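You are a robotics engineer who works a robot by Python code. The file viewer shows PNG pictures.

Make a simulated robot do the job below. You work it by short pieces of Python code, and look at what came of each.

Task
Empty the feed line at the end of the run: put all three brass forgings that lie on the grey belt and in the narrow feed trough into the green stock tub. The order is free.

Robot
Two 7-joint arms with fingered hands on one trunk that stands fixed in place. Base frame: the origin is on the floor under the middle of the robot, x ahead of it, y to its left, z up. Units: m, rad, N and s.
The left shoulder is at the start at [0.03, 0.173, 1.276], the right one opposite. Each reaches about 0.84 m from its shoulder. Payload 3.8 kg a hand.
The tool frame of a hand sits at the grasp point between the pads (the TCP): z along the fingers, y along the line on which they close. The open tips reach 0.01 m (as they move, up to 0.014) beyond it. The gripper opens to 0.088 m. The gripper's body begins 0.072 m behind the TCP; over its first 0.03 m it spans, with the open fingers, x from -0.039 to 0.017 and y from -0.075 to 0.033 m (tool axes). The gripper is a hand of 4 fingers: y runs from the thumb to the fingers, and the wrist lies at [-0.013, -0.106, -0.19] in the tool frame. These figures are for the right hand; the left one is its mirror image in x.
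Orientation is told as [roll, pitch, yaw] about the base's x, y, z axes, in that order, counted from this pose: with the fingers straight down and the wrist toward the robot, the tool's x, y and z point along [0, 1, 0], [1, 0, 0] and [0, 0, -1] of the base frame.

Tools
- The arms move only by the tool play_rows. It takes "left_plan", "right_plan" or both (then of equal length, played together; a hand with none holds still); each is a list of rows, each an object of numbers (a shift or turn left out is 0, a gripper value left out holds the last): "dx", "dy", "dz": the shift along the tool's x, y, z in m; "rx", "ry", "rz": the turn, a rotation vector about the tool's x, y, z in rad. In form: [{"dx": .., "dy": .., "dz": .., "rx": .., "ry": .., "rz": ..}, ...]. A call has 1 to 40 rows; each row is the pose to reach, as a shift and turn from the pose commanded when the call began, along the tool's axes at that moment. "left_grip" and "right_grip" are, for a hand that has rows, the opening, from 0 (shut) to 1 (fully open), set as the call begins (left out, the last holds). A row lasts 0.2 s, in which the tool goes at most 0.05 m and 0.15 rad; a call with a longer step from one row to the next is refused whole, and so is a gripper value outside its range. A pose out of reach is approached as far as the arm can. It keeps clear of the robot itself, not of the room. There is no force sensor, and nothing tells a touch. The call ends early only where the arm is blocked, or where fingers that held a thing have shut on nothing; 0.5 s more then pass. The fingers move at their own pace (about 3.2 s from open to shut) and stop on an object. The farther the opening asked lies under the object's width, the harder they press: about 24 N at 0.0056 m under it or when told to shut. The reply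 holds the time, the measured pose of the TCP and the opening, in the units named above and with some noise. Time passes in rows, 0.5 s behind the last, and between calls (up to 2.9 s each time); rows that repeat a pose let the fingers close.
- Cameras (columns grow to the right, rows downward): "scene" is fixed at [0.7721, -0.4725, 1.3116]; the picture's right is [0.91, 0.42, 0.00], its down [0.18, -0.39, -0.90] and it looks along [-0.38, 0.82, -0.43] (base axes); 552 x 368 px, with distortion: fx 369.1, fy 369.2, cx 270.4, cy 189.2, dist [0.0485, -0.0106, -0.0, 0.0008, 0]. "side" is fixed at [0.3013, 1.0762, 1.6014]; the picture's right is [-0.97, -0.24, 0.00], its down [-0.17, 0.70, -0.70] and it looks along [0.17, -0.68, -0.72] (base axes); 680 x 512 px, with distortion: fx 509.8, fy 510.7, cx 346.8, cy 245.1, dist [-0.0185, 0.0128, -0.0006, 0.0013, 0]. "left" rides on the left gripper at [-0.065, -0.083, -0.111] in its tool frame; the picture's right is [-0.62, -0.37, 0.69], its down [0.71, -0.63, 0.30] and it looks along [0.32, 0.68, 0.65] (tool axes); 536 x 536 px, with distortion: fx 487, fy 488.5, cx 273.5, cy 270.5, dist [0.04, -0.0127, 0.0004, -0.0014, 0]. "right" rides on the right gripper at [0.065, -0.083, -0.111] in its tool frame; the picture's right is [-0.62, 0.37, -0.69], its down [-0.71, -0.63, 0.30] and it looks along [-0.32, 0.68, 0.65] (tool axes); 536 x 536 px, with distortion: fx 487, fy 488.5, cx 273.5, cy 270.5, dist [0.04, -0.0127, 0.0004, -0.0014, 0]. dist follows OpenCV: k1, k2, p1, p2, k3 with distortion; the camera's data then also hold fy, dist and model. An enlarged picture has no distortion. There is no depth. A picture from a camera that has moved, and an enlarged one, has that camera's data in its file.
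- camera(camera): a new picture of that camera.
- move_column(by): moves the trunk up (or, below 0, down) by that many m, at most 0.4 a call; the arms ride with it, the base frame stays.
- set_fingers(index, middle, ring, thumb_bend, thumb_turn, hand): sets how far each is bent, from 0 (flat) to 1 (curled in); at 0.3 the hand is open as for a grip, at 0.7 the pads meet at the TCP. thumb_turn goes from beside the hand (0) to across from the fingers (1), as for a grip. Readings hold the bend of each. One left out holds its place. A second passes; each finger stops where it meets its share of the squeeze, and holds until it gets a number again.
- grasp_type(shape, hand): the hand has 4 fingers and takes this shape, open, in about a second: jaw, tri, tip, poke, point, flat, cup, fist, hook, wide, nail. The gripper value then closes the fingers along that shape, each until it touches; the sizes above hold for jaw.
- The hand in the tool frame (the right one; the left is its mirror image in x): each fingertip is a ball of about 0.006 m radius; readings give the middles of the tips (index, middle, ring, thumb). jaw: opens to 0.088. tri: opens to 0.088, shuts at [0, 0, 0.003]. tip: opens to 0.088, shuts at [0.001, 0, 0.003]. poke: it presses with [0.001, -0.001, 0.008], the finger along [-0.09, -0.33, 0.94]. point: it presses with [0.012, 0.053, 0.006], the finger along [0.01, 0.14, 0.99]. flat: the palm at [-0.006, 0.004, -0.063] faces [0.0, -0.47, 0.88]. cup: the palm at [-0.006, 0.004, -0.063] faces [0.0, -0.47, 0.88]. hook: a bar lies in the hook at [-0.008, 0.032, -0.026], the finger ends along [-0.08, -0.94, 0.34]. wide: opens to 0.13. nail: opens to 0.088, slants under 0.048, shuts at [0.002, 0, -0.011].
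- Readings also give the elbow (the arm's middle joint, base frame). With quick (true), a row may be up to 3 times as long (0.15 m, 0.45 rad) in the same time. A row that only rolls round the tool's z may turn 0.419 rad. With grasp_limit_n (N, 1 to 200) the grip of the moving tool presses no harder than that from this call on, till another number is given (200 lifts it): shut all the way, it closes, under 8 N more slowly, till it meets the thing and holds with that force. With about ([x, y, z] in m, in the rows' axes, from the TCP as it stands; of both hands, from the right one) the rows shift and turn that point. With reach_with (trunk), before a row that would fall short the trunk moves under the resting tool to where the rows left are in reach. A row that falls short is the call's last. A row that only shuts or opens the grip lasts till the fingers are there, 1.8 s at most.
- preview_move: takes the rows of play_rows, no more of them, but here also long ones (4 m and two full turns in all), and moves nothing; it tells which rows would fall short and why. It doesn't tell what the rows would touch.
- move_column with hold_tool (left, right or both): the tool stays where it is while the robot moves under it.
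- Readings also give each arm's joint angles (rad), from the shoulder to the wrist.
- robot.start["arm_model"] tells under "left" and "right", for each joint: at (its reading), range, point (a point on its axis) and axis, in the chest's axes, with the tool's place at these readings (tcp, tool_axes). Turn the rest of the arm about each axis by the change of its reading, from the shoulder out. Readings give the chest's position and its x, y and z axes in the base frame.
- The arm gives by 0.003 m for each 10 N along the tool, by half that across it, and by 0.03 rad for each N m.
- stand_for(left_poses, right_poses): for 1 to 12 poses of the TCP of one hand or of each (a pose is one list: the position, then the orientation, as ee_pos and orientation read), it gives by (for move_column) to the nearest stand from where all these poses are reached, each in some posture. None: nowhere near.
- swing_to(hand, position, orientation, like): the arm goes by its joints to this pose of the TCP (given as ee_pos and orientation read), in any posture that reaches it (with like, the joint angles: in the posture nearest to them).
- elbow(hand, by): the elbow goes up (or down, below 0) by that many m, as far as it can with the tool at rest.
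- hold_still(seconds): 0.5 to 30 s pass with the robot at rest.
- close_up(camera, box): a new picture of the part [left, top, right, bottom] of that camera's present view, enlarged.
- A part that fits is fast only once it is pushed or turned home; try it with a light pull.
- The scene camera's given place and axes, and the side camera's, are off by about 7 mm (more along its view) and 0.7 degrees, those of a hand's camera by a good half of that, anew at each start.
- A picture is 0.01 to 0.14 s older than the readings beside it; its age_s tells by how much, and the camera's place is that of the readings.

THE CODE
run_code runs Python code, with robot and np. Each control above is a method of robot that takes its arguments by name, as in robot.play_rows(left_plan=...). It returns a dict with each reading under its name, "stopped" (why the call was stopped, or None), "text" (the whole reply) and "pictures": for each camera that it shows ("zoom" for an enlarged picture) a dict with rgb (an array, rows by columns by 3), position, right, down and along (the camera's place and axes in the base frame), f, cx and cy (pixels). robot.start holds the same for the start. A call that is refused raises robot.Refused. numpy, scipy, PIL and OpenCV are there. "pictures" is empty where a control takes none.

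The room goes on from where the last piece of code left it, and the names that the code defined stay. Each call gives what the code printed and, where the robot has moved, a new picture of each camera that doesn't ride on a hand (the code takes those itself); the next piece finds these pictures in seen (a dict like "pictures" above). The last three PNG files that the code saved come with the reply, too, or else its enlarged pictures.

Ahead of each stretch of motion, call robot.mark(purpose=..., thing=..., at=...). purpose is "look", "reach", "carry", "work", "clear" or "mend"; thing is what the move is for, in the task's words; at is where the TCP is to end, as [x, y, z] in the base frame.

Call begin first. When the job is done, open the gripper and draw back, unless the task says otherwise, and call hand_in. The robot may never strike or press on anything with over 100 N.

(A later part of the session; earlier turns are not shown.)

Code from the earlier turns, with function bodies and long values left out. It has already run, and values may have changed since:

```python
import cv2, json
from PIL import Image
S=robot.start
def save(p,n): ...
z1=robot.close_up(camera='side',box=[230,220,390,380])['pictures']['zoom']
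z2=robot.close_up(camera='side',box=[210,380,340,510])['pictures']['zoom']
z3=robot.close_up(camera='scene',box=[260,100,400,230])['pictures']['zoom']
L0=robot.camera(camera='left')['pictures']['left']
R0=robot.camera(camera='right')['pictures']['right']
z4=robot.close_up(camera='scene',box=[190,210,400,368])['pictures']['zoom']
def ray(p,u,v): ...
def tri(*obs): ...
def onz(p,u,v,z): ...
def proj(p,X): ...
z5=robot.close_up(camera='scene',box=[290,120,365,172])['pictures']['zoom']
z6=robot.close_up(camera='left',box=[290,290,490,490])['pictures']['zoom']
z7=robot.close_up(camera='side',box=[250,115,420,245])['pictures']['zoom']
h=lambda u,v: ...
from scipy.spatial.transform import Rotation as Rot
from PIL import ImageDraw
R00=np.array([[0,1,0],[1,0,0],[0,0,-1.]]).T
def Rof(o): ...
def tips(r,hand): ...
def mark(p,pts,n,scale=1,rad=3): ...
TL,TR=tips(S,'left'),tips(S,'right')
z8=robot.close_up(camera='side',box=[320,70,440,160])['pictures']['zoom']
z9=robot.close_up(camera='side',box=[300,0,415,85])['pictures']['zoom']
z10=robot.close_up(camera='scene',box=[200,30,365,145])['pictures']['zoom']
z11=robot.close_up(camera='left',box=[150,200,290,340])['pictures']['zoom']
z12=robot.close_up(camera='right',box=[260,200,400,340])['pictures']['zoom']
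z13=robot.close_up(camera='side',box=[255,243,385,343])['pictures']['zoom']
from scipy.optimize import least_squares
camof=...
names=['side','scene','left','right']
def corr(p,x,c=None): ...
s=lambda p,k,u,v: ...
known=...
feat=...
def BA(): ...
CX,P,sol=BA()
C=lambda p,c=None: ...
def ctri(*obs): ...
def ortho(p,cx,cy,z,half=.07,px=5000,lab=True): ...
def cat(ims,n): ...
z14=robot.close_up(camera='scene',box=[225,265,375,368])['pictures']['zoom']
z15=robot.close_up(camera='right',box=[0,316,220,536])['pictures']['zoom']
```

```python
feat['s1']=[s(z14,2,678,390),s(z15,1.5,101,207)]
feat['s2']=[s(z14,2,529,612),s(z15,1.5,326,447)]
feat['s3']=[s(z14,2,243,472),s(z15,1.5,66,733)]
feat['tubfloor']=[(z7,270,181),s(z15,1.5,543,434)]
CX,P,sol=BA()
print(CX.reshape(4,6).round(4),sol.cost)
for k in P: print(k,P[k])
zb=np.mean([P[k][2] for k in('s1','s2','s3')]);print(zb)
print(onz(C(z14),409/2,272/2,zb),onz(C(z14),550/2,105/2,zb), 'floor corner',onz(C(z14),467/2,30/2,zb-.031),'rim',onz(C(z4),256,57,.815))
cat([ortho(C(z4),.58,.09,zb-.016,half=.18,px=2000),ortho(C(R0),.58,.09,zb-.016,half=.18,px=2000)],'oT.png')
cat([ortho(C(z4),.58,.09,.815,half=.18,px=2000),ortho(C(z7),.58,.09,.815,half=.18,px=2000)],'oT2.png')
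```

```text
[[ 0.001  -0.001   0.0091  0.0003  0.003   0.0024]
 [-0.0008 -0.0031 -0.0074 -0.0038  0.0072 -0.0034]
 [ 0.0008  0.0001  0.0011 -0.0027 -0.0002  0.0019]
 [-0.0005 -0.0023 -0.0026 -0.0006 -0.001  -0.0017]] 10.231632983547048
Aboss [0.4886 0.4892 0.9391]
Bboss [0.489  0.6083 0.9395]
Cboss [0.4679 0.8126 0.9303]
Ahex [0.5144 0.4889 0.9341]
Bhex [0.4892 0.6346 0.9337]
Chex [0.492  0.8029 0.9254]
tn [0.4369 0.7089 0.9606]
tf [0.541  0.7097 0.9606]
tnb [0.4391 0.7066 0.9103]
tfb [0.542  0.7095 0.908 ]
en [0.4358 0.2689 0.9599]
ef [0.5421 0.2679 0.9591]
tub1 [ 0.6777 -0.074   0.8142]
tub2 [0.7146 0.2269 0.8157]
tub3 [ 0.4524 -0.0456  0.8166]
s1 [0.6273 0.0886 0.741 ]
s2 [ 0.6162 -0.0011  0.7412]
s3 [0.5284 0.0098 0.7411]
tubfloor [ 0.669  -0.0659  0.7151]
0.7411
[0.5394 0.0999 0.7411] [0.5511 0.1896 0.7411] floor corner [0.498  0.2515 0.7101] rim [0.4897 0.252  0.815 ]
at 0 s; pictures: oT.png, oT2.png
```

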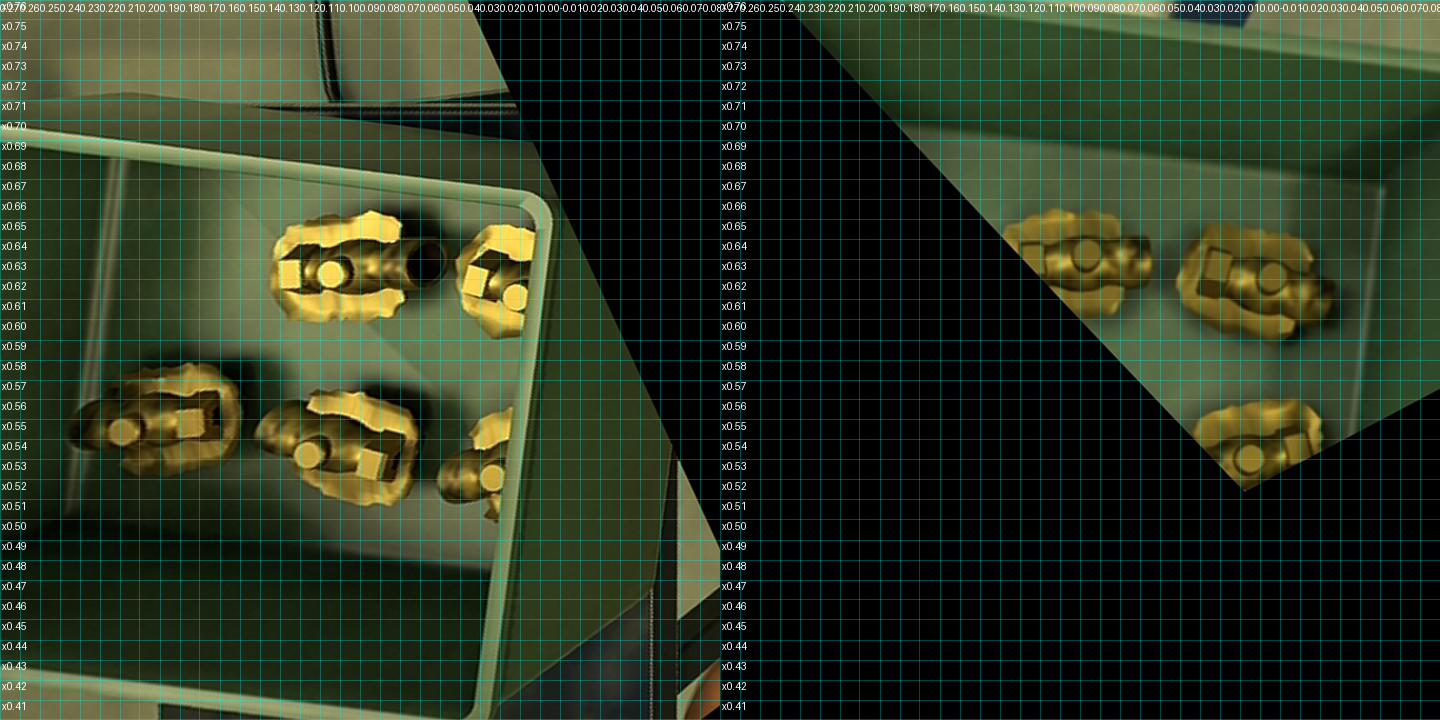

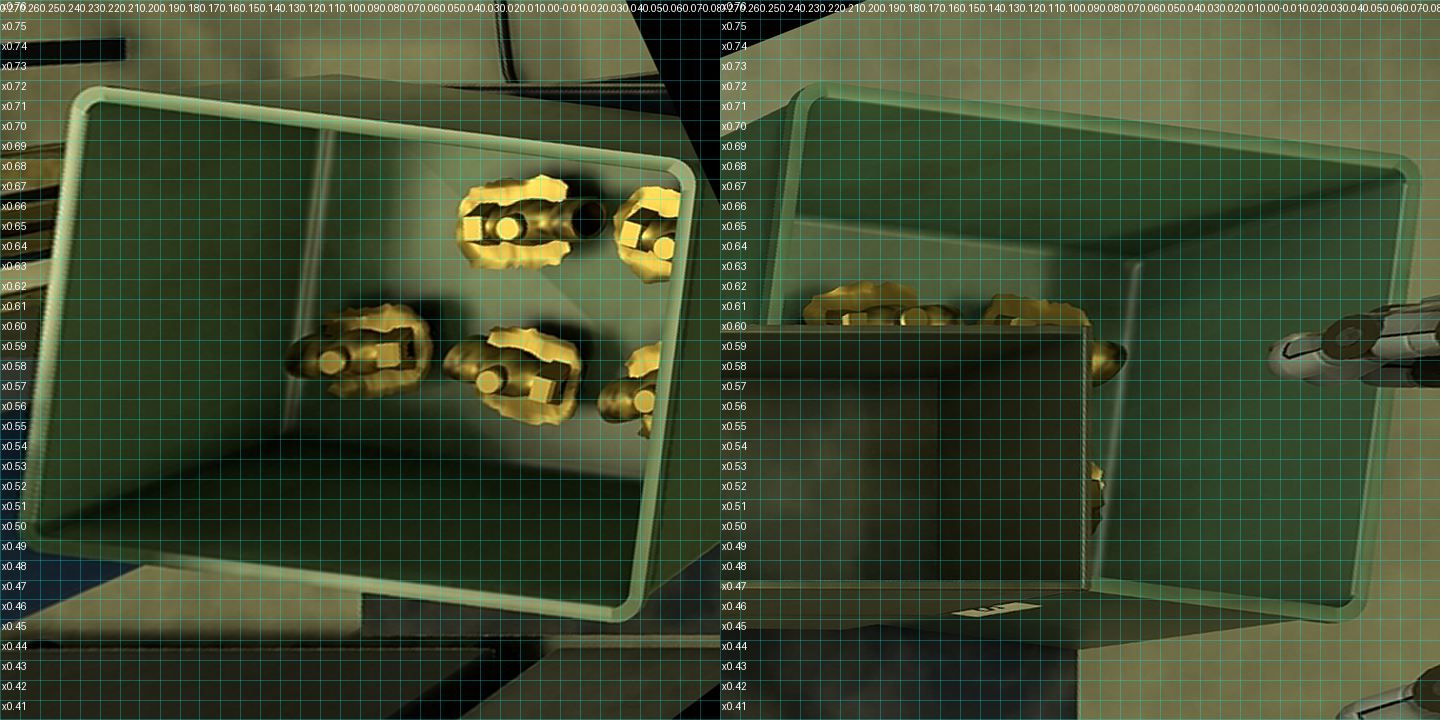

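```python
d2r=np.pi/180
def O(yaw,tilt=0,roll=0): return [roll*d2r,-tilt*d2r,yaw*d2r]   # tilt>0: fingers point outward
print(Rof(O(0,10))[:,2])
poses={'A':[.497,.489,.923]+O(90),'B':[.492,.613,.921]+O(90),'C':[.476,.809,.915]+O(68,4),'pA':[.65,.18,.725]+O(-7,5),'pB':[.605,.17,.725]+O(80)}
for k,p in poses.items():
    W=np.array(p[:3])+Rof(p[3:])@np.array([.0125,-.106,-.19]);print(k,W.round(3),np.linalg.norm(W[:2]-[.03,.173]).round(3),np.linalg.norm(W-[.03,.173,1.276]).round(3),robot.stand_for(left_poses=[p])['text'])
print(robot.stand_for(left_poses=list(poses.values()))['text'])
print(robot.stand_for(left_poses=[[.476,.809,.915]+O(68,0)])['text'])
def ony(p,u,v,y):
    c,d=ray(p,u,v);return (c+d*(y-c[1])/d[1])
T=np.array(S['right_ee_pos'])
for n,u,v,dy in [('midPIP',222,252,-.001),('midPIPout',194,252,-.001),('midDIP',215,357,-.001),('idxPIP',273,308,.017),('idxDIP',246,389,.013),('MCP',328,140,.012),('thIP',635,402,.007),('thIPout',669,395,0),('thMCP',600,272,0),('thMCPout',643,265,0),('camlow',806,103,.065),('cam',757,37,.065),('cam',916,8,.065)]:
    print(n,(ony(C(z9),u/1.5,v/1.5,T[1]+dy)-T).round(3))
```

```text
[ 0.17364818  0.         -0.98480775]
A [0.484 0.383 1.113] 0.501 0.527 by: -0.1
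B [0.48  0.507 1.111] 0.56 0.584 by: -0.1
C [0.42  0.703 1.097] 0.658 0.682 by: None
pA [0.53  0.207 0.905] 0.501 0.624 by: -0.2
pB [0.574 0.068 0.915] 0.554 0.662 by: None
by: None
by: None
midPIP [ 0.052 -0.001  0.037]
midPIPout [ 0.059 -0.001  0.036]
midDIP [ 0.054 -0.001  0.013]
idxPIP [0.035 0.017 0.033]
idxDIP [0.043 0.013 0.013]
MCP [0.024 0.012 0.069]
thIP [-0.045  0.007  0.016]
thIPout [-0.051 -0.     0.016]
thMCP [-0.034 -0.     0.041]
thMCPout [-0.044 -0.     0.044]
camlow [-0.088  0.065  0.107]
cam [-0.077  0.065  0.118]
cam [-0.108  0.065  0.127]
at 0 s; pictures: scene, side
```

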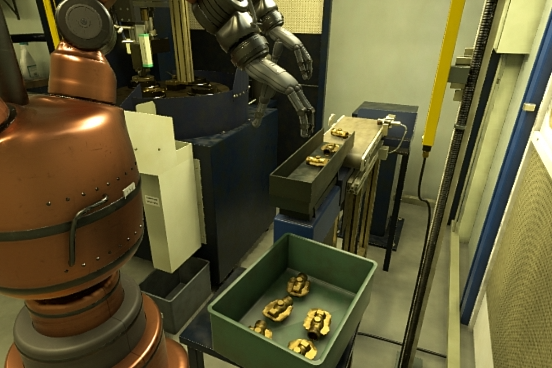

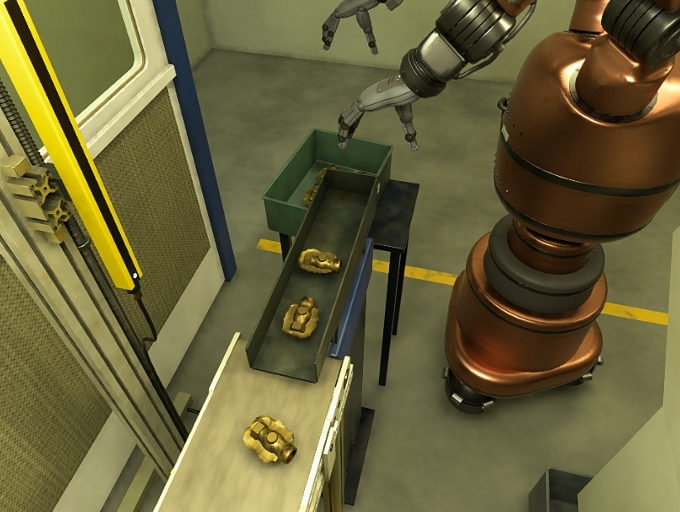

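```python
AM=S['arm_model']
def fk(q,hand='left',cz=1.2757):
    m=AM[hand];R=np.eye(3);t=np.zeros(3);pts=[]
    for i in range(7):
        p=np.array(m['point'][i]);a=np.array(m['axis'][i]);a=a/np.linalg.norm(a)
        pts.append(R@p+t+[0,0,cz])
        Ri=cv2.Rodrigues(a*(q[i]-m['at'][i]))[0]
        t=t+R@(p-Ri@p);R=R@Ri
    return R@np.array(m['tcp'])+t+[0,0,cz],R@np.array(m['tool_axes']).T,np.array(pts)
def ik(p,R,q0,hand='left',cz=1.2757,w=.002):
    lo,hi=np.array(AM[hand]['range']).T;q0=np.clip(q0,lo+.02,hi-.02)
    def f(q):
        a,B,_=fk(q,hand,cz);return np.r_[a-p,.3*Rot.from_matrix(B@R.T).as_rotvec(),w*(q-q0)]
    r=least_squares(f,q0,bounds=(lo+.01,hi-.01));return r.x,np.linalg.norm(r.fun[:6])
q0=np.array(S['left_joint angles'])
for cz in (1.15,1.08):
  for k,p in poses.items():
    q,e=ik(np.array(p[:3]),Rof(p[3:]),q0,cz=cz);pts=fk(q,cz=cz)[2];print(cz,k,q.round(2),round(e,4),pts[3].round(2),np.linalg.norm(pts[5]-pts[1]).round(3))
for t in (6,8,10,12,15,20): print('C tilt',t,[robot.stand_for(left_poses=[[.476,.809,.915]+O(68,t,r)])['text'] for r in (0,10,20)])
for y in (80,60,40): print('pB',y,[robot.stand_for(left_poses=[[.605,.17,.725]+O(y,0,r)])['text'] for r in (0,-10,-20)])
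```

```text
1.15 A [ 0.49  0.78  0.09  1.5   1.75 -0.94 -1.06] 0.0001 [0.25 0.35 1.3 ] 0.502
1.15 B [ 0.74  0.9   0.22  1.13  1.78 -0.91 -1.42] 0.0001 [0.24 0.4  1.25] 0.561
1.15 C [ 0.85  1.3  -0.7   0.23  0.28  0.63  0.31] 0.0317 [0.22 0.43 1.12] 0.624
1.15 pA [ 0.36  1.44  0.24  1.15  0.54 -0.24 -1.26] 0.0 [0.34 0.28 1.12] 0.559
1.15 pB [ 0.1   1.67  0.33  0.76  1.58 -1.23 -0.89] 0.0001 [0.35 0.17 1.08] 0.602
1.08 A [ 0.48  0.65  0.14  1.5   1.84 -1.03 -1.19] 0.0001 [0.23 0.35 1.27] 0.502
1.08 B [ 0.73  0.78  0.27  1.14  1.86 -1.   -1.54] 0.0001 [0.22 0.4  1.22] 0.561
1.08 C [ 0.83  1.19 -0.68  0.23  0.25  0.73  0.29] 0.0294 [0.22 0.43 1.09] 0.624
1.08 pA [ 0.29  1.24  0.18  1.33  0.66 -0.24 -1.26] 0.0 [0.33 0.28 1.12] 0.532
1.08 pB [ 0.05  1.45  0.27  1.    1.68 -1.25 -0.85] 0.0001 [0.35 0.18 1.08] 0.579
C tilt 6 ['by: None', 'by: None', 'by: None']
C tilt 8 ['by: None', 'by: None', 'by: None']
C tilt 10 ['by: None', 'by: None', 'by: None']
C tilt 12 ['by: None', 'by: None', 'by: None']
C tilt 15 ['by: None', 'by: None', 'by: None']
C tilt 20 ['by: None', 'by: None', 'by: None']
pB 80 ['by: None', 'by: -0.1', 'by: -0.1']
pB 60 ['by: -0.1', 'by: -0.1', 'by: -0.1']
pB 40 ['by: -0.1', 'by: -0.1', 'by: -0.2']
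at 0 s; pictures: scene, side
```

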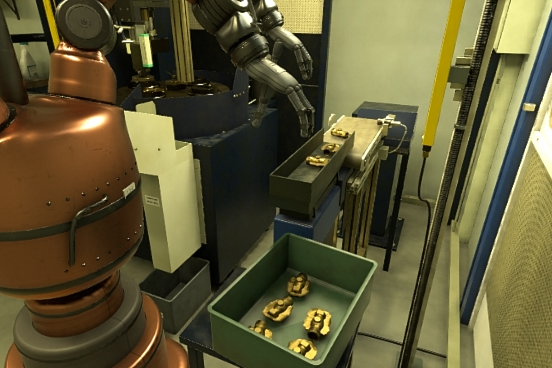

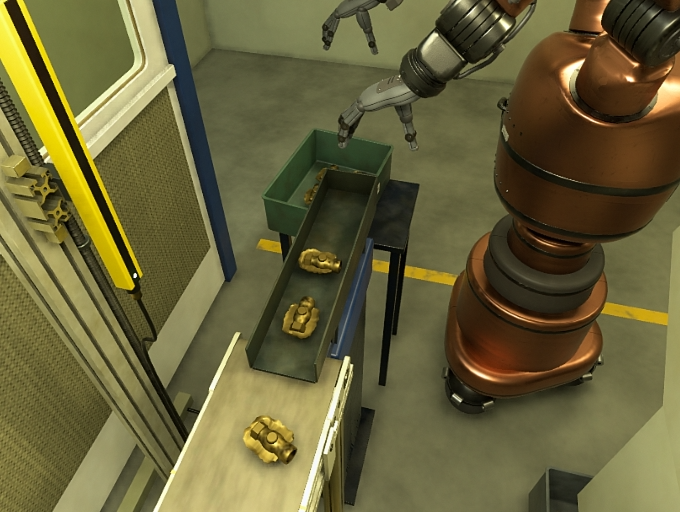

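```python
SH=np.array([.0297,.1735,1.276]);WT=np.array([.0125,-.106,-.19])
cmd={'left':(np.array([.4053,.4468,1.166]),Rof([0,0,0])),'right':(np.array([.5343,.1001,1.1363]),Rof([0,0,0]))}
def row(hand,p,R):
    p0,Rr=cmd[hand];d=Rr.T@(np.asarray(p)-p0);r=Rot.from_matrix(Rr.T@R).as_rotvec()
    return dict(zip(['dx','dy','dz','rx','ry','rz'],map(float,np.r_[d,r])))
for D in (.59,.60,.605,.61,.615,.62,.625,.64):
    o=O(68,10);W=SH+D*np.array([np.cos(54*d2r),np.sin(54*d2r),0]);p=W-Rof(o)@WT
    print(D,robot.stand_for(left_poses=[list(p)+o])['text'],'|',robot.preview_move(left_plan=[row('left',p,Rof(o))])['text'])
for t in (22,25,30,35): print('C tilt',t,[robot.stand_for(left_poses=[[.472,.811,.915]+O(68,t,r)])['text'] for r in (0,-10,-20)])
z16=robot.close_up(camera='side',box=[200,330,380,480])['pictures']['zoom']; camof[id(z16)]='side'; mark(z16,[],'z16.png',1.6)
z17=robot.close_up(camera='scene',box=[315,105,405,165])['pictures']['zoom']; camof[id(z17)]='scene'; mark(z17,[],'z17.png',2)
```

```text
0.59 by: 0.0 | every row is in reach
left fingertips at the last pose, as now bent (base frame): [[0.462, 0.817, 1.113], [0.45, 0.823, 1.112], [0.437, 0.828, 1.115], [0.421, 0.728, 1.097]]
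0.6 by: None | every row is in reach
left fingertips at the last pose, as now bent (base frame): [[0.468, 0.825, 1.113], [0.456, 0.831, 1.112], [0.443, 0.836, 1.115], [0.427, 0.736, 1.097]]
0.605 by: None | every row is in reach
left fingertips at the last pose, as now bent (base frame): [[0.471, 0.829, 1.113], [0.459, 0.835, 1.112], [0.446, 0.84, 1.115], [0.43, 0.74, 1.097]]
0.61 by: None | every row is in reach
left fingertips at the last pose, as now bent (base frame): [[0.474, 0.833, 1.113], [0.462, 0.839, 1.112], [0.448, 0.844, 1.115], [0.433, 0.744, 1.097]]
0.615 by: None | every row is in reach
left fingertips at the last pose, as now bent (base frame): [[0.477, 0.837, 1.113], [0.465, 0.843, 1.112], [0.451, 0.848, 1.115], [0.436, 0.748, 1.097]]
0.62 by: None | every row is in reach
left fingertips at the last pose, as now bent (base frame): [[0.48, 0.841, 1.113], [0.468, 0.847, 1.112], [0.454, 0.852, 1.115], [0.439, 0.752, 1.097]]
0.625 by: None | every row is in reach
left fingertips at the last pose, as now bent (base frame): [[0.483, 0.845, 1.113], [0.47, 0.851, 1.112], [0.457, 0.856, 1.115], [0.442, 0.756, 1.097]]
0.64 by: None | left hand would fall short: row 1 (row 1: the arm is stretched; short by 0.018 m and 0.052 rad; no clear posture reaches the last pose from here; with reach_with the robot looks for a place from which the rows are in reach)
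left fingertips at the last pose, as now bent (base frame): [[0.492, 0.857, 1.113], [0.479, 0.863, 1.112], [0.466, 0.868, 1.115], [0.451, 0.768, 1.097]]
C tilt 22 ['by: None', 'by: None', 'by: None']
C tilt 25 ['by: None', 'by: None', 'by: None']
C tilt 30 ['by: None', 'by: -0.2', 'by: -0.2']
C tilt 35 ['by: -0.2', 'by: -0.2', 'by: -0.2']
at 0 s; pictures: scene, side, z16.png, z17.png
```

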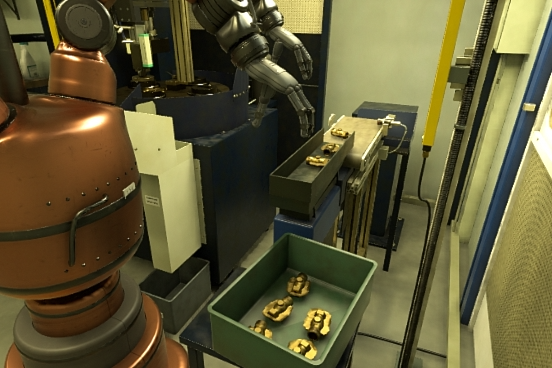

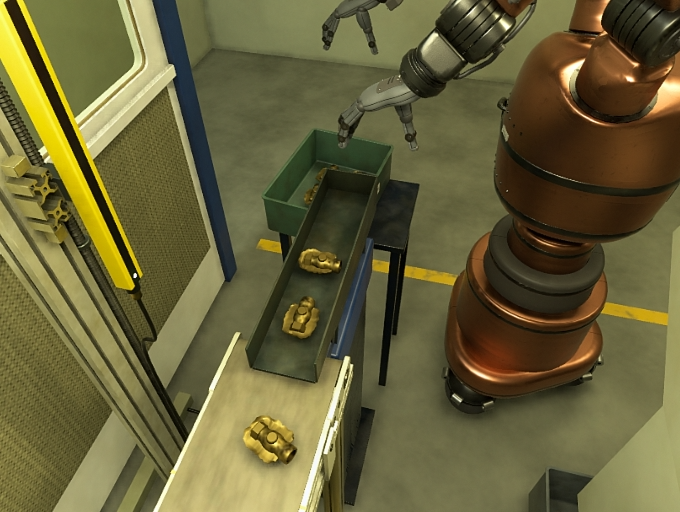

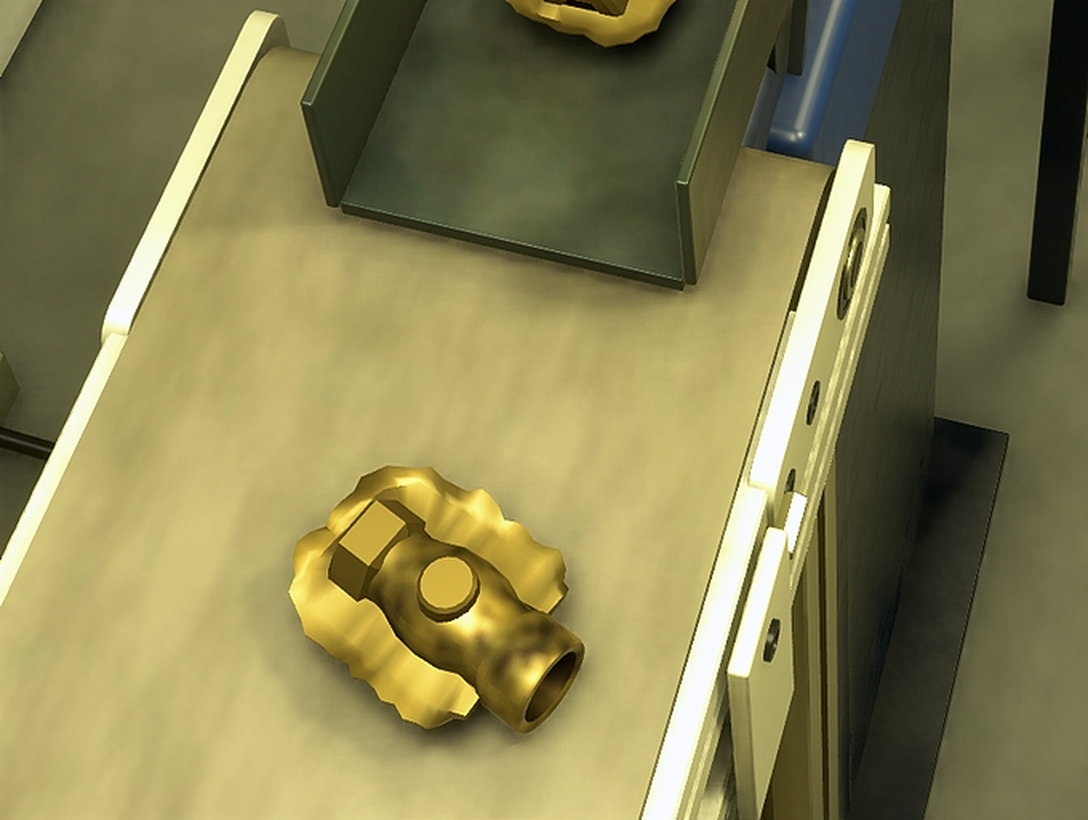

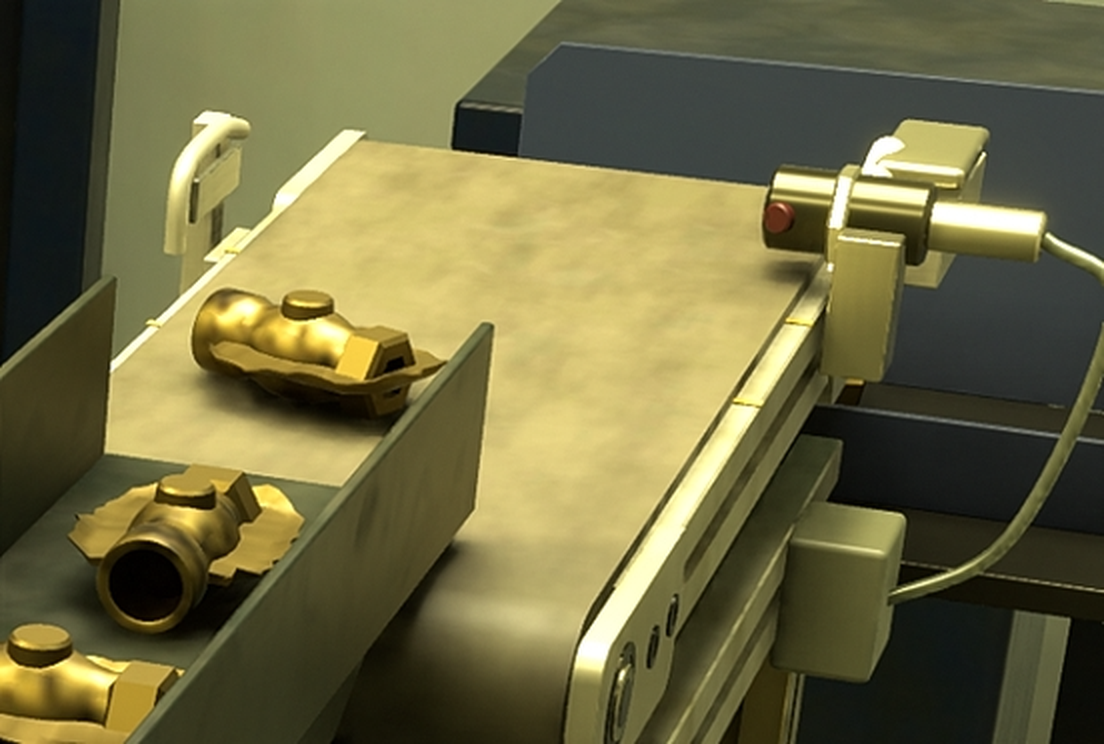

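```python
TC=np.array([.5835,.090]);ta=-7.1*d2r;U=np.array([np.cos(ta),np.sin(ta)]);V=np.array([-U[1],U[0]])
out=np.array([[-.032,.0135],[-.02,.0135],[-.02,.022],[-.014,.026],[0,.028],[.025,.027],[.037,.021],[.044,.011]]);out=np.vstack([out,out[::-1]*[1,-1]])
def r2(a): return np.array([[np.cos(a),-np.sin(a)],[np.sin(a),np.cos(a)]])
def poly(c,a): return np.asarray(c)[:2]+out@r2(a).T
stock=[]
for b,hx in [((678,390),(700,343)),((529,612),(586,565)),((409,272),(357,333)),((550,105),(528,168))]:
    B=onz(C(z14),b[0]/2,b[1]/2,.741);H=onz(C(z14),hx[0]/2,hx[1]/2,.736);stock.append((B[:2],np.arctan2(*(H-B)[[1,0]])))
B=P['s3'];H=onz(C(z15),158/1.5,768/1.5,.736);stock.append((B[:2],np.arctan2(*(H-B)[[1,0]])))
print([(b,round(a/d2r)) for b,a in stock])
SP=[poly(*k) for k in stock]
def sd(pts,pl):
    a=pl;b=np.roll(pl,-1,0);e=b-a;w=pts[:,None]-a;t=np.clip((w*e).sum(-1)/(e*e).sum(-1),0,1);d=np.linalg.norm(w-t[...,None]*e,axis=-1).min(1)
    c=((a[:,1]>pts[:,None,1])!=(b[:,1]>pts[:,None,1]))&(pts[:,None,0]<a[:,0]+e[:,0]*(pts[:,None,1]-a[:,1])/(e[:,1]+1e-12))
    return np.where(c.sum(1)%2,-d,d)
def wall(pts): d=pts-TC;return np.minimum(.108-abs(d@U),.147-abs(d@V))
def handpts(t,yaw,op):
    o=op/2+.006;R=Rof([0,0,yaw])[:2,:2]
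    f=np.array([[-.005,o],[.009,o],[.023,o],[0,-o]]);k=np.array([[.009,.052-(.05-o)*.4],[.009,o+.005],[.03,.04],[.032,.024],[-.013,.024],[.032,-.05]])
    return t+f@R.T,t+k@R.T
def score(x,order):
    pa,ya,pb,yb=x[:2],x[2],x[3:5],x[5]
    A=poly(pa,ya-np.pi/2);Bp=poly(pb,yb)
    tA=pa+.008*r2(ya-np.pi/2)[:,0];tB=pb+r2(yb)@[.005,-.003]
    fa,ka=handpts(tA,ya,.064);fb,kb=handpts(tB,yb,.084)
    m=[wall(A).min(),wall(Bp).min(),wall(np.vstack([fa,ka,fb,kb])).min()-.008,sd(A,Bp).min(),sd(Bp,A).min()]
    for s_ in (SP[0],SP[2],SP[3]): m+=[sd(np.vstack([A,Bp]),s_).min(),sd(s_,A).min(),sd(s_,Bp).min(),sd(np.vstack([fa,fb]),s_).min()-.007]
    m.append((sd(fb,A) if order=='AB' else sd(fa,Bp)).min()-.007)
    for t,y in((tA,ya),(tB,yb)): m.append((.165-(t[1]+(Rof([0,0,y])@WT)[1]))*.5)
    return min(m)
from scipy.optimize import differential_evolution
def drawtub(items,n,hands=()):
    im=Image.new('RGB',(800,640),'white');d=ImageDraw.Draw(im);f=lambda p:(400-(p[1]-.09)*2200,320-(p[0]-.585)*2200)
    d.polygon([f(TC+a*.108*U+b*.147*V) for a,b in((1,1),(1,-1),(-1,-1),(-1,1))],outline='green')
    for s_ in SP:d.polygon([f(p) for p in s_],fill='gold')
    for s_ in items:d.polygon([f(p) for p in s_],outline='red')
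    for hp in hands:
        for p in hp:u,v=f(p);d.ellipse([u-15,v-15,u+15,v+15],outline='blue')
    return im
ims=[];best={}
for order in('AB','BA'):
    r=differential_evolution(lambda x:-score(x,order),[(.57,.7),(.1,.22),(-20*d2r,100*d2r),(.57,.7),(.1,.22),(-20*d2r,105*d2r)],maxiter=120,popsize=15,seed=1,polish=False)
    x=r.x;best[order]=x;print(order,x[[0,1,3,4]].round(3),(x[[2,5]]/d2r).round(),-r.fun)
    ims.append(drawtub([poly(x[:2],x[2]-np.pi/2),poly(x[3:5],x[5])],'',[handpts(x[:2]+.008*r2(x[2]-np.pi/2)[:,0],x[2],.064)[0],handpts(x[3:5]+r2(x[5])@[.005,-.003],x[5],.084)[0]]))
cat(ims,'pack.png')
```

```text
[(array([0.6273, 0.0886]), 92), (array([ 0.616 , -0.0011]), 74), (array([0.5393, 0.1   ]), -104), (array([0.5511, 0.1897]), -85), (array([0.5284, 0.0098]), -78)]
AB [0.609 0.176 0.673 0.162] [30. 91.] -9.751282456787596e-05
BA [0.609 0.183 0.671 0.144] [36. 81.] -0.0002871817874523839
at 0 s; pictures: pack.png
```

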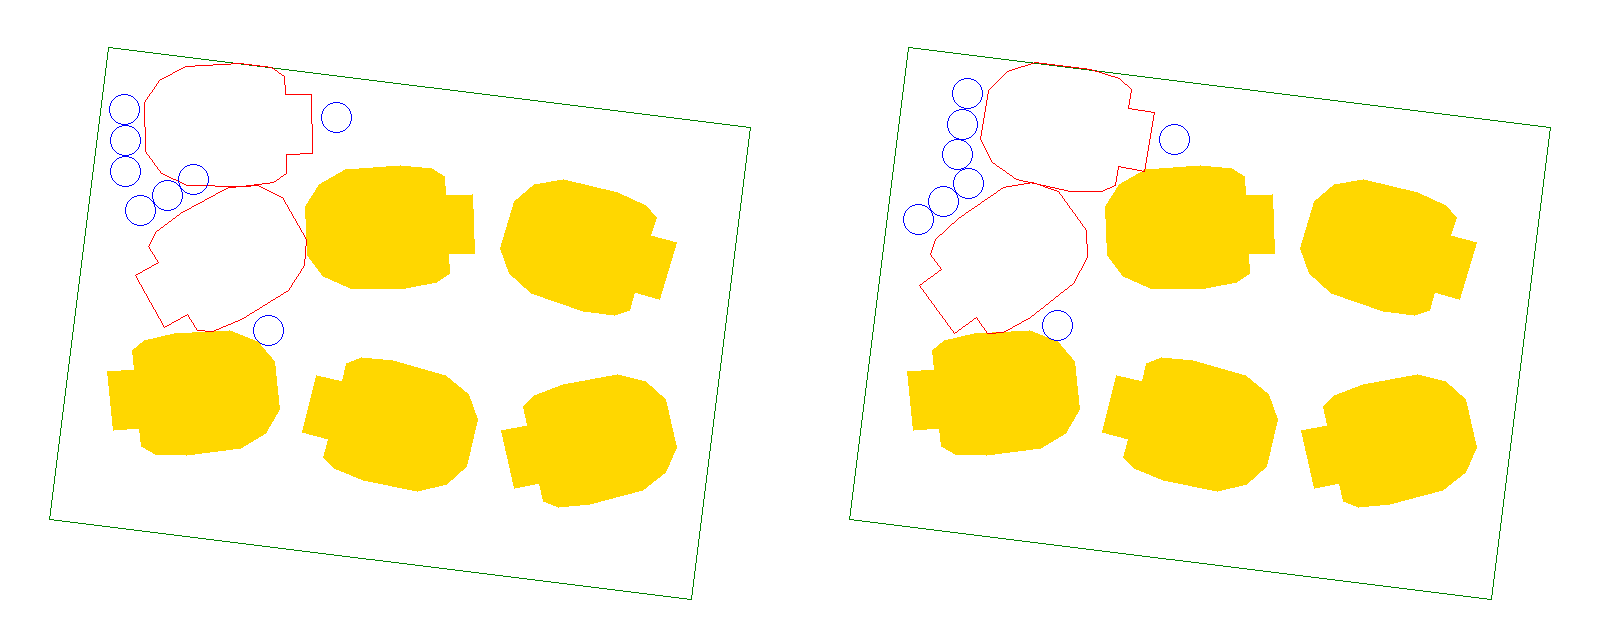

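```python
def eul(R): return Rot.from_matrix(R@R00.T).as_euler('xyz')
def path(hand,wps,win=2.0,n=None):
    """wps: (pos, euler, m per row). Rounded, eased polyline."""
    p,R=cmd[hand];X=[np.r_[p,eul(R)]];T=[0]
    for w in wps:
        x=np.r_[w[0],w[1]];v=w[2] if len(w)>2 else .04
        ang=Rot.from_matrix(Rof(x[3:])@Rof(X[-1][3:]).T).magnitude()
        T.append(T[-1]+max(np.linalg.norm(x[:3]-X[-1][:3])/v,ang/.135,.3));X.append(x)
    X=np.array(X);tot=T[-1]+win;n=n or int(np.ceil(tot));o=[]
    for k in range(1,n+1):
        ts=tot*k/n-np.linspace(0,win,41);o.append([np.interp(ts,T,X[:,j]).mean() for j in range(6)])
    return np.array(o)
def rows(hand,pp): return [row(hand,x[:3],Rof(x[3:])) for x in pp]
last=S
def rep(r):
    global last;last=r
    print('stopped',r['stopped'],'t',r['time_s'],'pos',r['left_ee_pos'],'ori',(np.array(r['left_orientation'])/d2r).round(1),'open',r['left_opening'],'bend',r['left_bend'],'elbow',r['left_elbow'],'q',r['left_joint angles'],'chest',r['chest position'][2])
def go(pp,grip=None,pr=None,**kw):
    a=dict(left_plan=rows('left',pp))
    if grip is not None:a['left_grip']=grip
    if pr is not None:a['right_plan']=rows('right',pr)
    r=robot.play_rows(**a,**kw)
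    cmd['left']=(pp[-1,:3].copy(),Rof(pp[-1,3:]))
    if pr is not None:cmd['right']=(pr[-1,:3].copy(),Rof(pr[-1,3:]))
    rep(r)
    if r['stopped']:print(r['text'])
    return r
pl=path('left',[([.497,.4895,1.185],O(90))]);pr=path('right',[([.40,-.28,1.185],O(0))],n=len(pl))
pv=robot.preview_move(left_plan=rows('left',pl),right_plan=rows('right',pr));print(len(pl),pv['text'])
if 'every row' in pv['text']:
    robot.mark(purpose='reach',thing='brass forging lying crosswise in the feed trough',at=[.497,.4895,.924])
    r=go(pl,.82,pr)
    print(r['right_ee_pos'],r['right_elbow'])
```

```text
14 every row is in reach
left fingertips at the last pose, as now bent (base frame): [[0.502, 0.538, 1.182], [0.488, 0.539, 1.181], [0.474, 0.539, 1.184], [0.497, 0.439, 1.183]]
right fingertips at the last pose, as now bent (base frame): [[0.449, -0.275, 1.183], [0.45, -0.289, 1.182], [0.45, -0.303, 1.185], [0.35, -0.28, 1.184]]
stopped None t 3.4 pos [0.4978, 0.4898, 1.1835] ori [-0.1  0.  89.8] open 0.0717 bend [0.38, 0.37, 0.37, 0.37, 0.98] elbow [0.3124, 0.1457, 1.4299] q [-0.396, 1.133, -1.566, 1.456, 0.524, 0.78, 0.75] chest 1.2757
[0.4, -0.2793, 1.1837] [0.0703, -0.2913, 1.5751]
at 3 s; pictures: scene, side
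```

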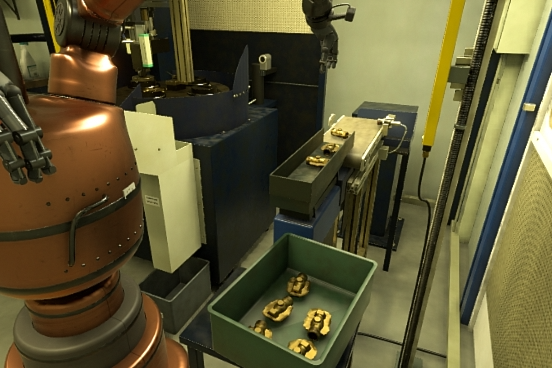

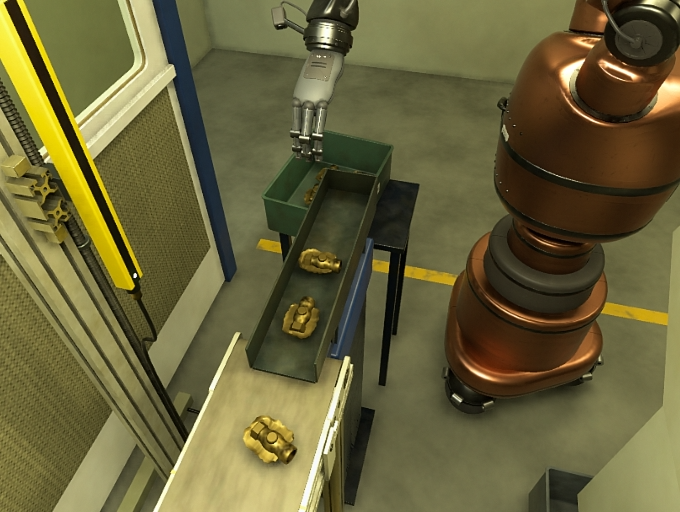

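```python
def cam(c='left'):
    p=robot.camera(camera=c)['pictures'][c];camof[id(p)]=c;keep.append(p);return p
def zoom(c,box):
    p=robot.close_up(camera=c,box=[int(b) for b in box])['pictures']['zoom'];camof[id(p)]=c;keep.append(p);return p
keep=[]
L1=cam();mark(C(L1),[P[k] for k in('Aboss','Bboss','Cboss','tn','tf')],'L1.png',1.5)
r=robot.move_column(by=-.2);rep(r)
for hnd in cmd: cmd[hnd]=(cmd[hnd][0]+[0,0,-.2],cmd[hnd][1])
L2=cam();mark(C(L2),[P[k] for k in('Aboss','Bboss','Cboss','tn','tf')]+list(tips(r,'left')),'L2.png',1.5)
print(r['left_fingertips']);print(robot.camera(camera='left').keys())
```

```text
stopped None t 6.4 pos [0.4982, 0.4887, 0.9848] ori [-0.1  0.  89.7] open 0.0717 bend [0.38, 0.37, 0.37, 0.37, 0.98] elbow [0.3159, 0.1464, 1.2307] q [-0.4, 1.143, -1.581, 1.457, 0.546, 0.785, 0.733] chest 1.0756
[[-0.0047, 0.042, 0.003], [0.009, 0.0419, 0.002], [0.0231, 0.0428, 0.0], [0.0002, -0.0427, 0.0026]]
dict_keys(['stopped', 'text', 'taken', 'pictures'])
at 6 s; pictures: scene, side, L1.png, L2.png
```

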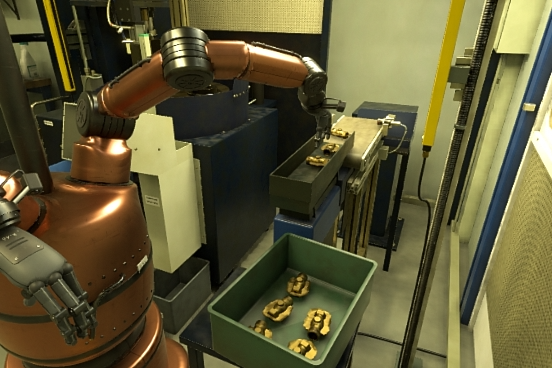

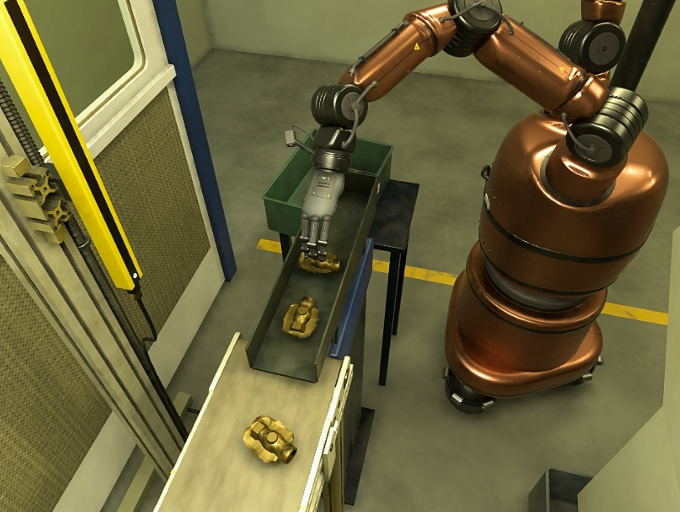

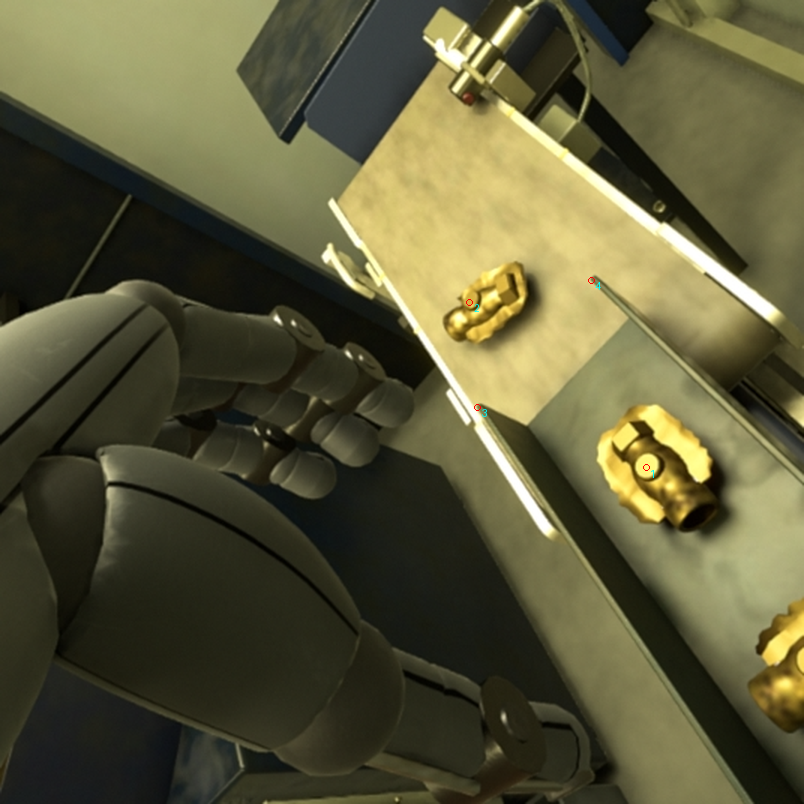

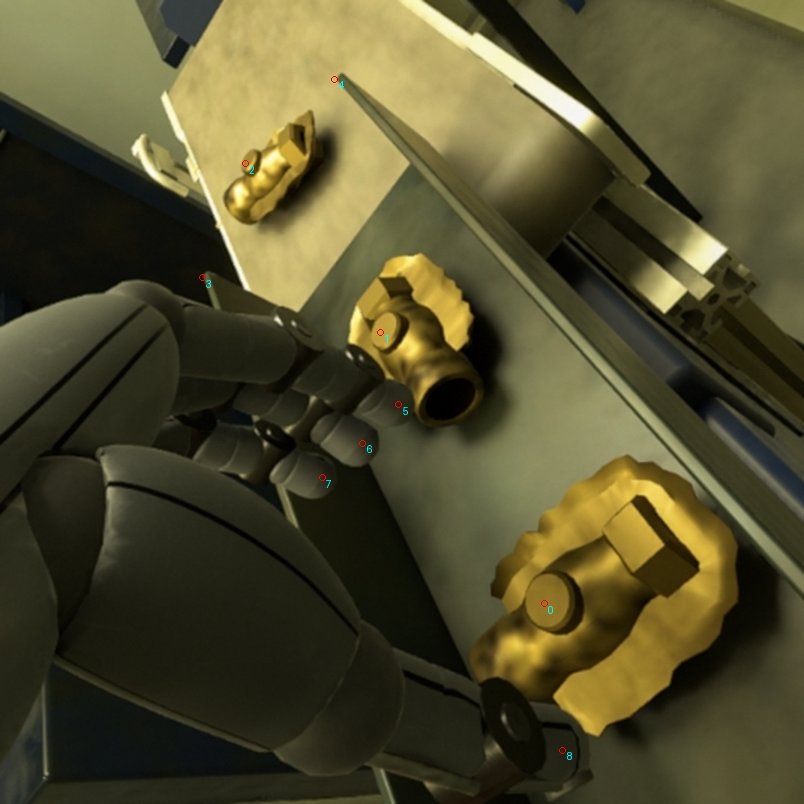

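```python
r=go(path('left',[([.497,.490,.9205],O(90),.022)],win=1.5))
hold=lambda n=1:np.array([np.r_[cmd['left'][0],eul(cmd['left'][1])]]*n)
r=go(hold(),0.,grasp_limit_n=16)
print(r['left_fingertips'])
L3=cam();mark(C(L3),[P['Aboss']],'L3.png',1.5)
mark(zoom('side',[265,215,375,300]),[],'s.png',1.5)
```

```text
stopped None t 7.9 pos [0.4986, 0.4917, 0.9185] ori [-0.1  0.  89.8] open 0.0717 bend [0.38, 0.37, 0.37, 0.37, 0.98] elbow [0.3276, 0.147, 1.1992] q [-0.342, 1.216, -1.484, 1.503, 0.593, 0.658, 0.757] chest 1.0755
stopped None t 10.5 pos [0.4967, 0.4908, 0.9198] ori [-0.1  0.  89.8] open 0.0175 bend [0.7, 0.68, 0.61, 0.62, 1.0] elbow [0.3251, 0.1463, 1.2047] q [-0.347, 1.213, -1.485, 1.506, 0.592, 0.658, 0.756] chest 1.0755
[[-0.0052, 0.0086, 0.0011], [0.0084, 0.0103, 0.0014], [0.0229, 0.0172, -0.0003], [-0.0015, -0.0094, 0.0004]]
at 11 s; pictures: scene, side, L3.png, s.png
```

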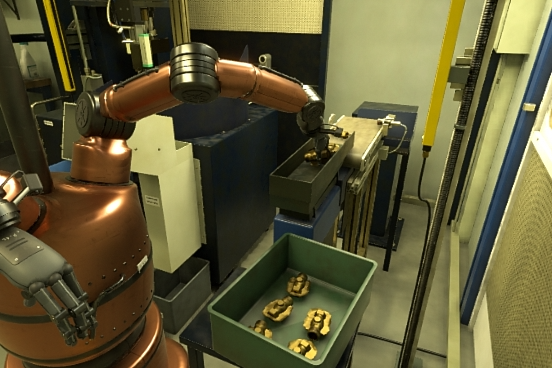

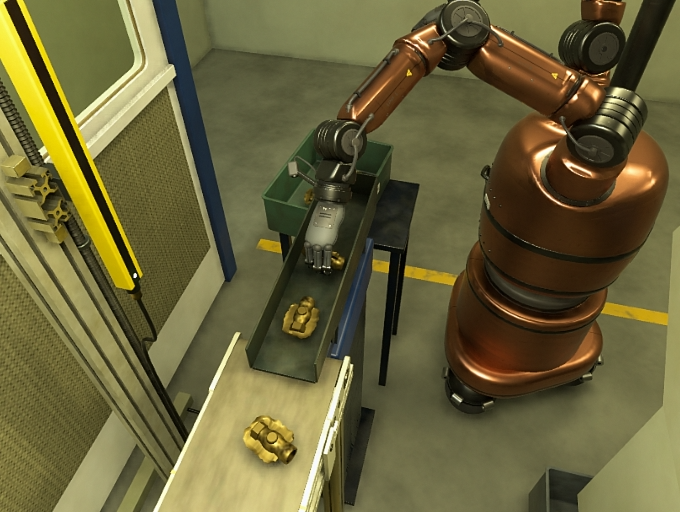

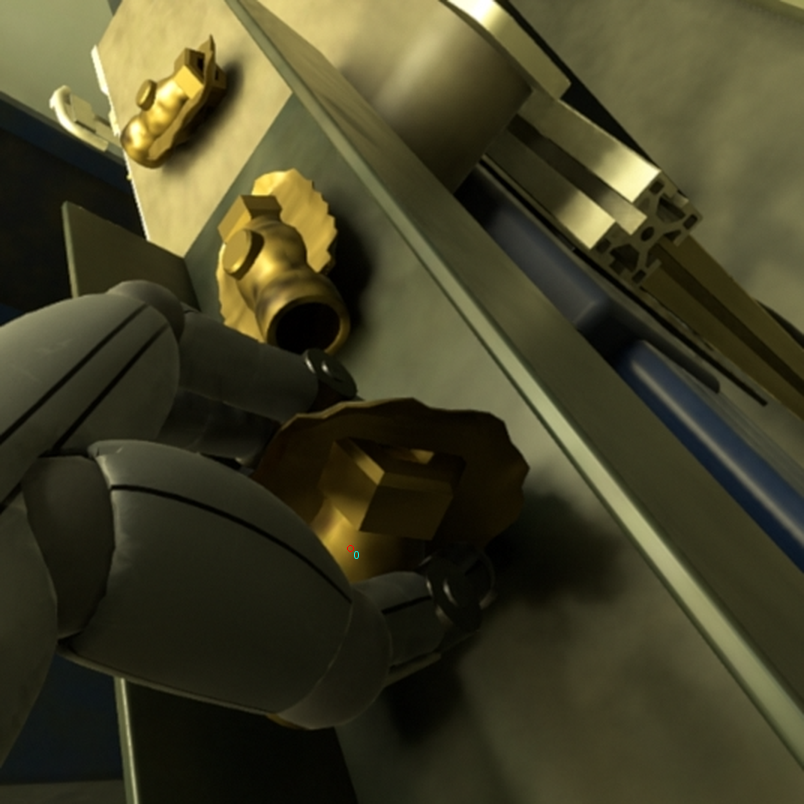

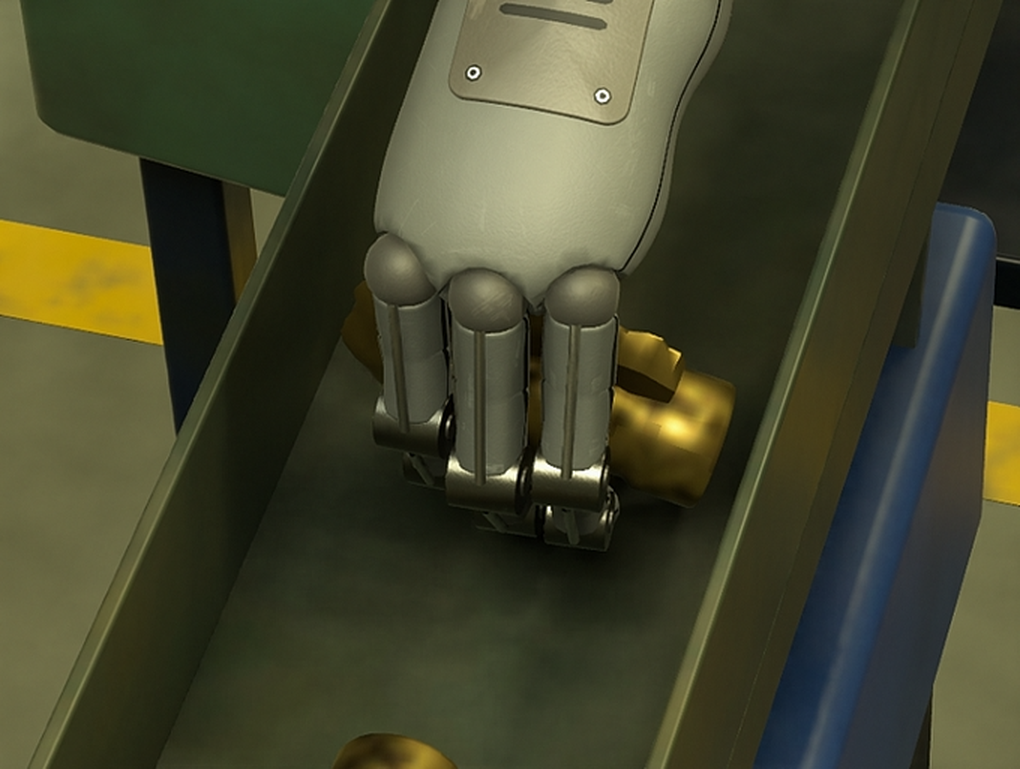

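```python
zs=zoom('scene',[285,120,365,175]);mark(zs,[],'s.png',2)
zl=zoom('left',[150,220,390,460]);Image.fromarray((255*(zl['rgb']/255.)**.55).astype('uint8')).resize((900,900)).save('l.png')
print(r['text'])
```

```text
time_s: 10.5
left_ee_pos: [0.4967, 0.4908, 0.9198]
left_orientation: [-0.002, 0.0, 1.568]
left_opening: 0.0175
left_shape: jaw
left_bend: [0.7, 0.68, 0.61, 0.62, 1.0]
left_fingertips: [[-0.0052, 0.0086, 0.0011], [0.0084, 0.0103, 0.0014], [0.0229, 0.0172, -0.0003], [-0.0015, -0.0094, 0.0004]]
left_joint angles: [-0.347, 1.213, -1.485, 1.506, 0.592, 0.658, 0.756]
left_elbow: [0.3251, 0.1463, 1.2047]
right_ee_pos: [0.401, -0.2792, 0.985]
right_orientation: [0.0, 0.0, 0.0]
right_opening: 0.0877
right_shape: jaw
right_bend: [0.3, 0.3, 0.3, 0.3, 0.97]
right_fingertips: [[0.0049, 0.0493, 0.0019], [-0.0091, 0.0499, 0.0035], [-0.0224, 0.05, -0.0003], [-0.0002, -0.0503, 0.0007]]
right_joint angles: [-0.321, 0.026, -0.613, 2.346, -0.937, 0.098, 0.503]
right_elbow: [0.0732, -0.2892, 1.3721]
left joints allow a turn about the tool's z of: [2.793, -1.222]
trunk travel left (down, up): [-0.082, 0.508]
chest position: [0.0011, 0.0, 1.0755]
chest axes: [[1.0, 0.0, -0.0003], [0.0, 1.0, 0.0], [0.0003, 0.0, 1.0]]
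at 11 s; pictures: s.png, l.png
```

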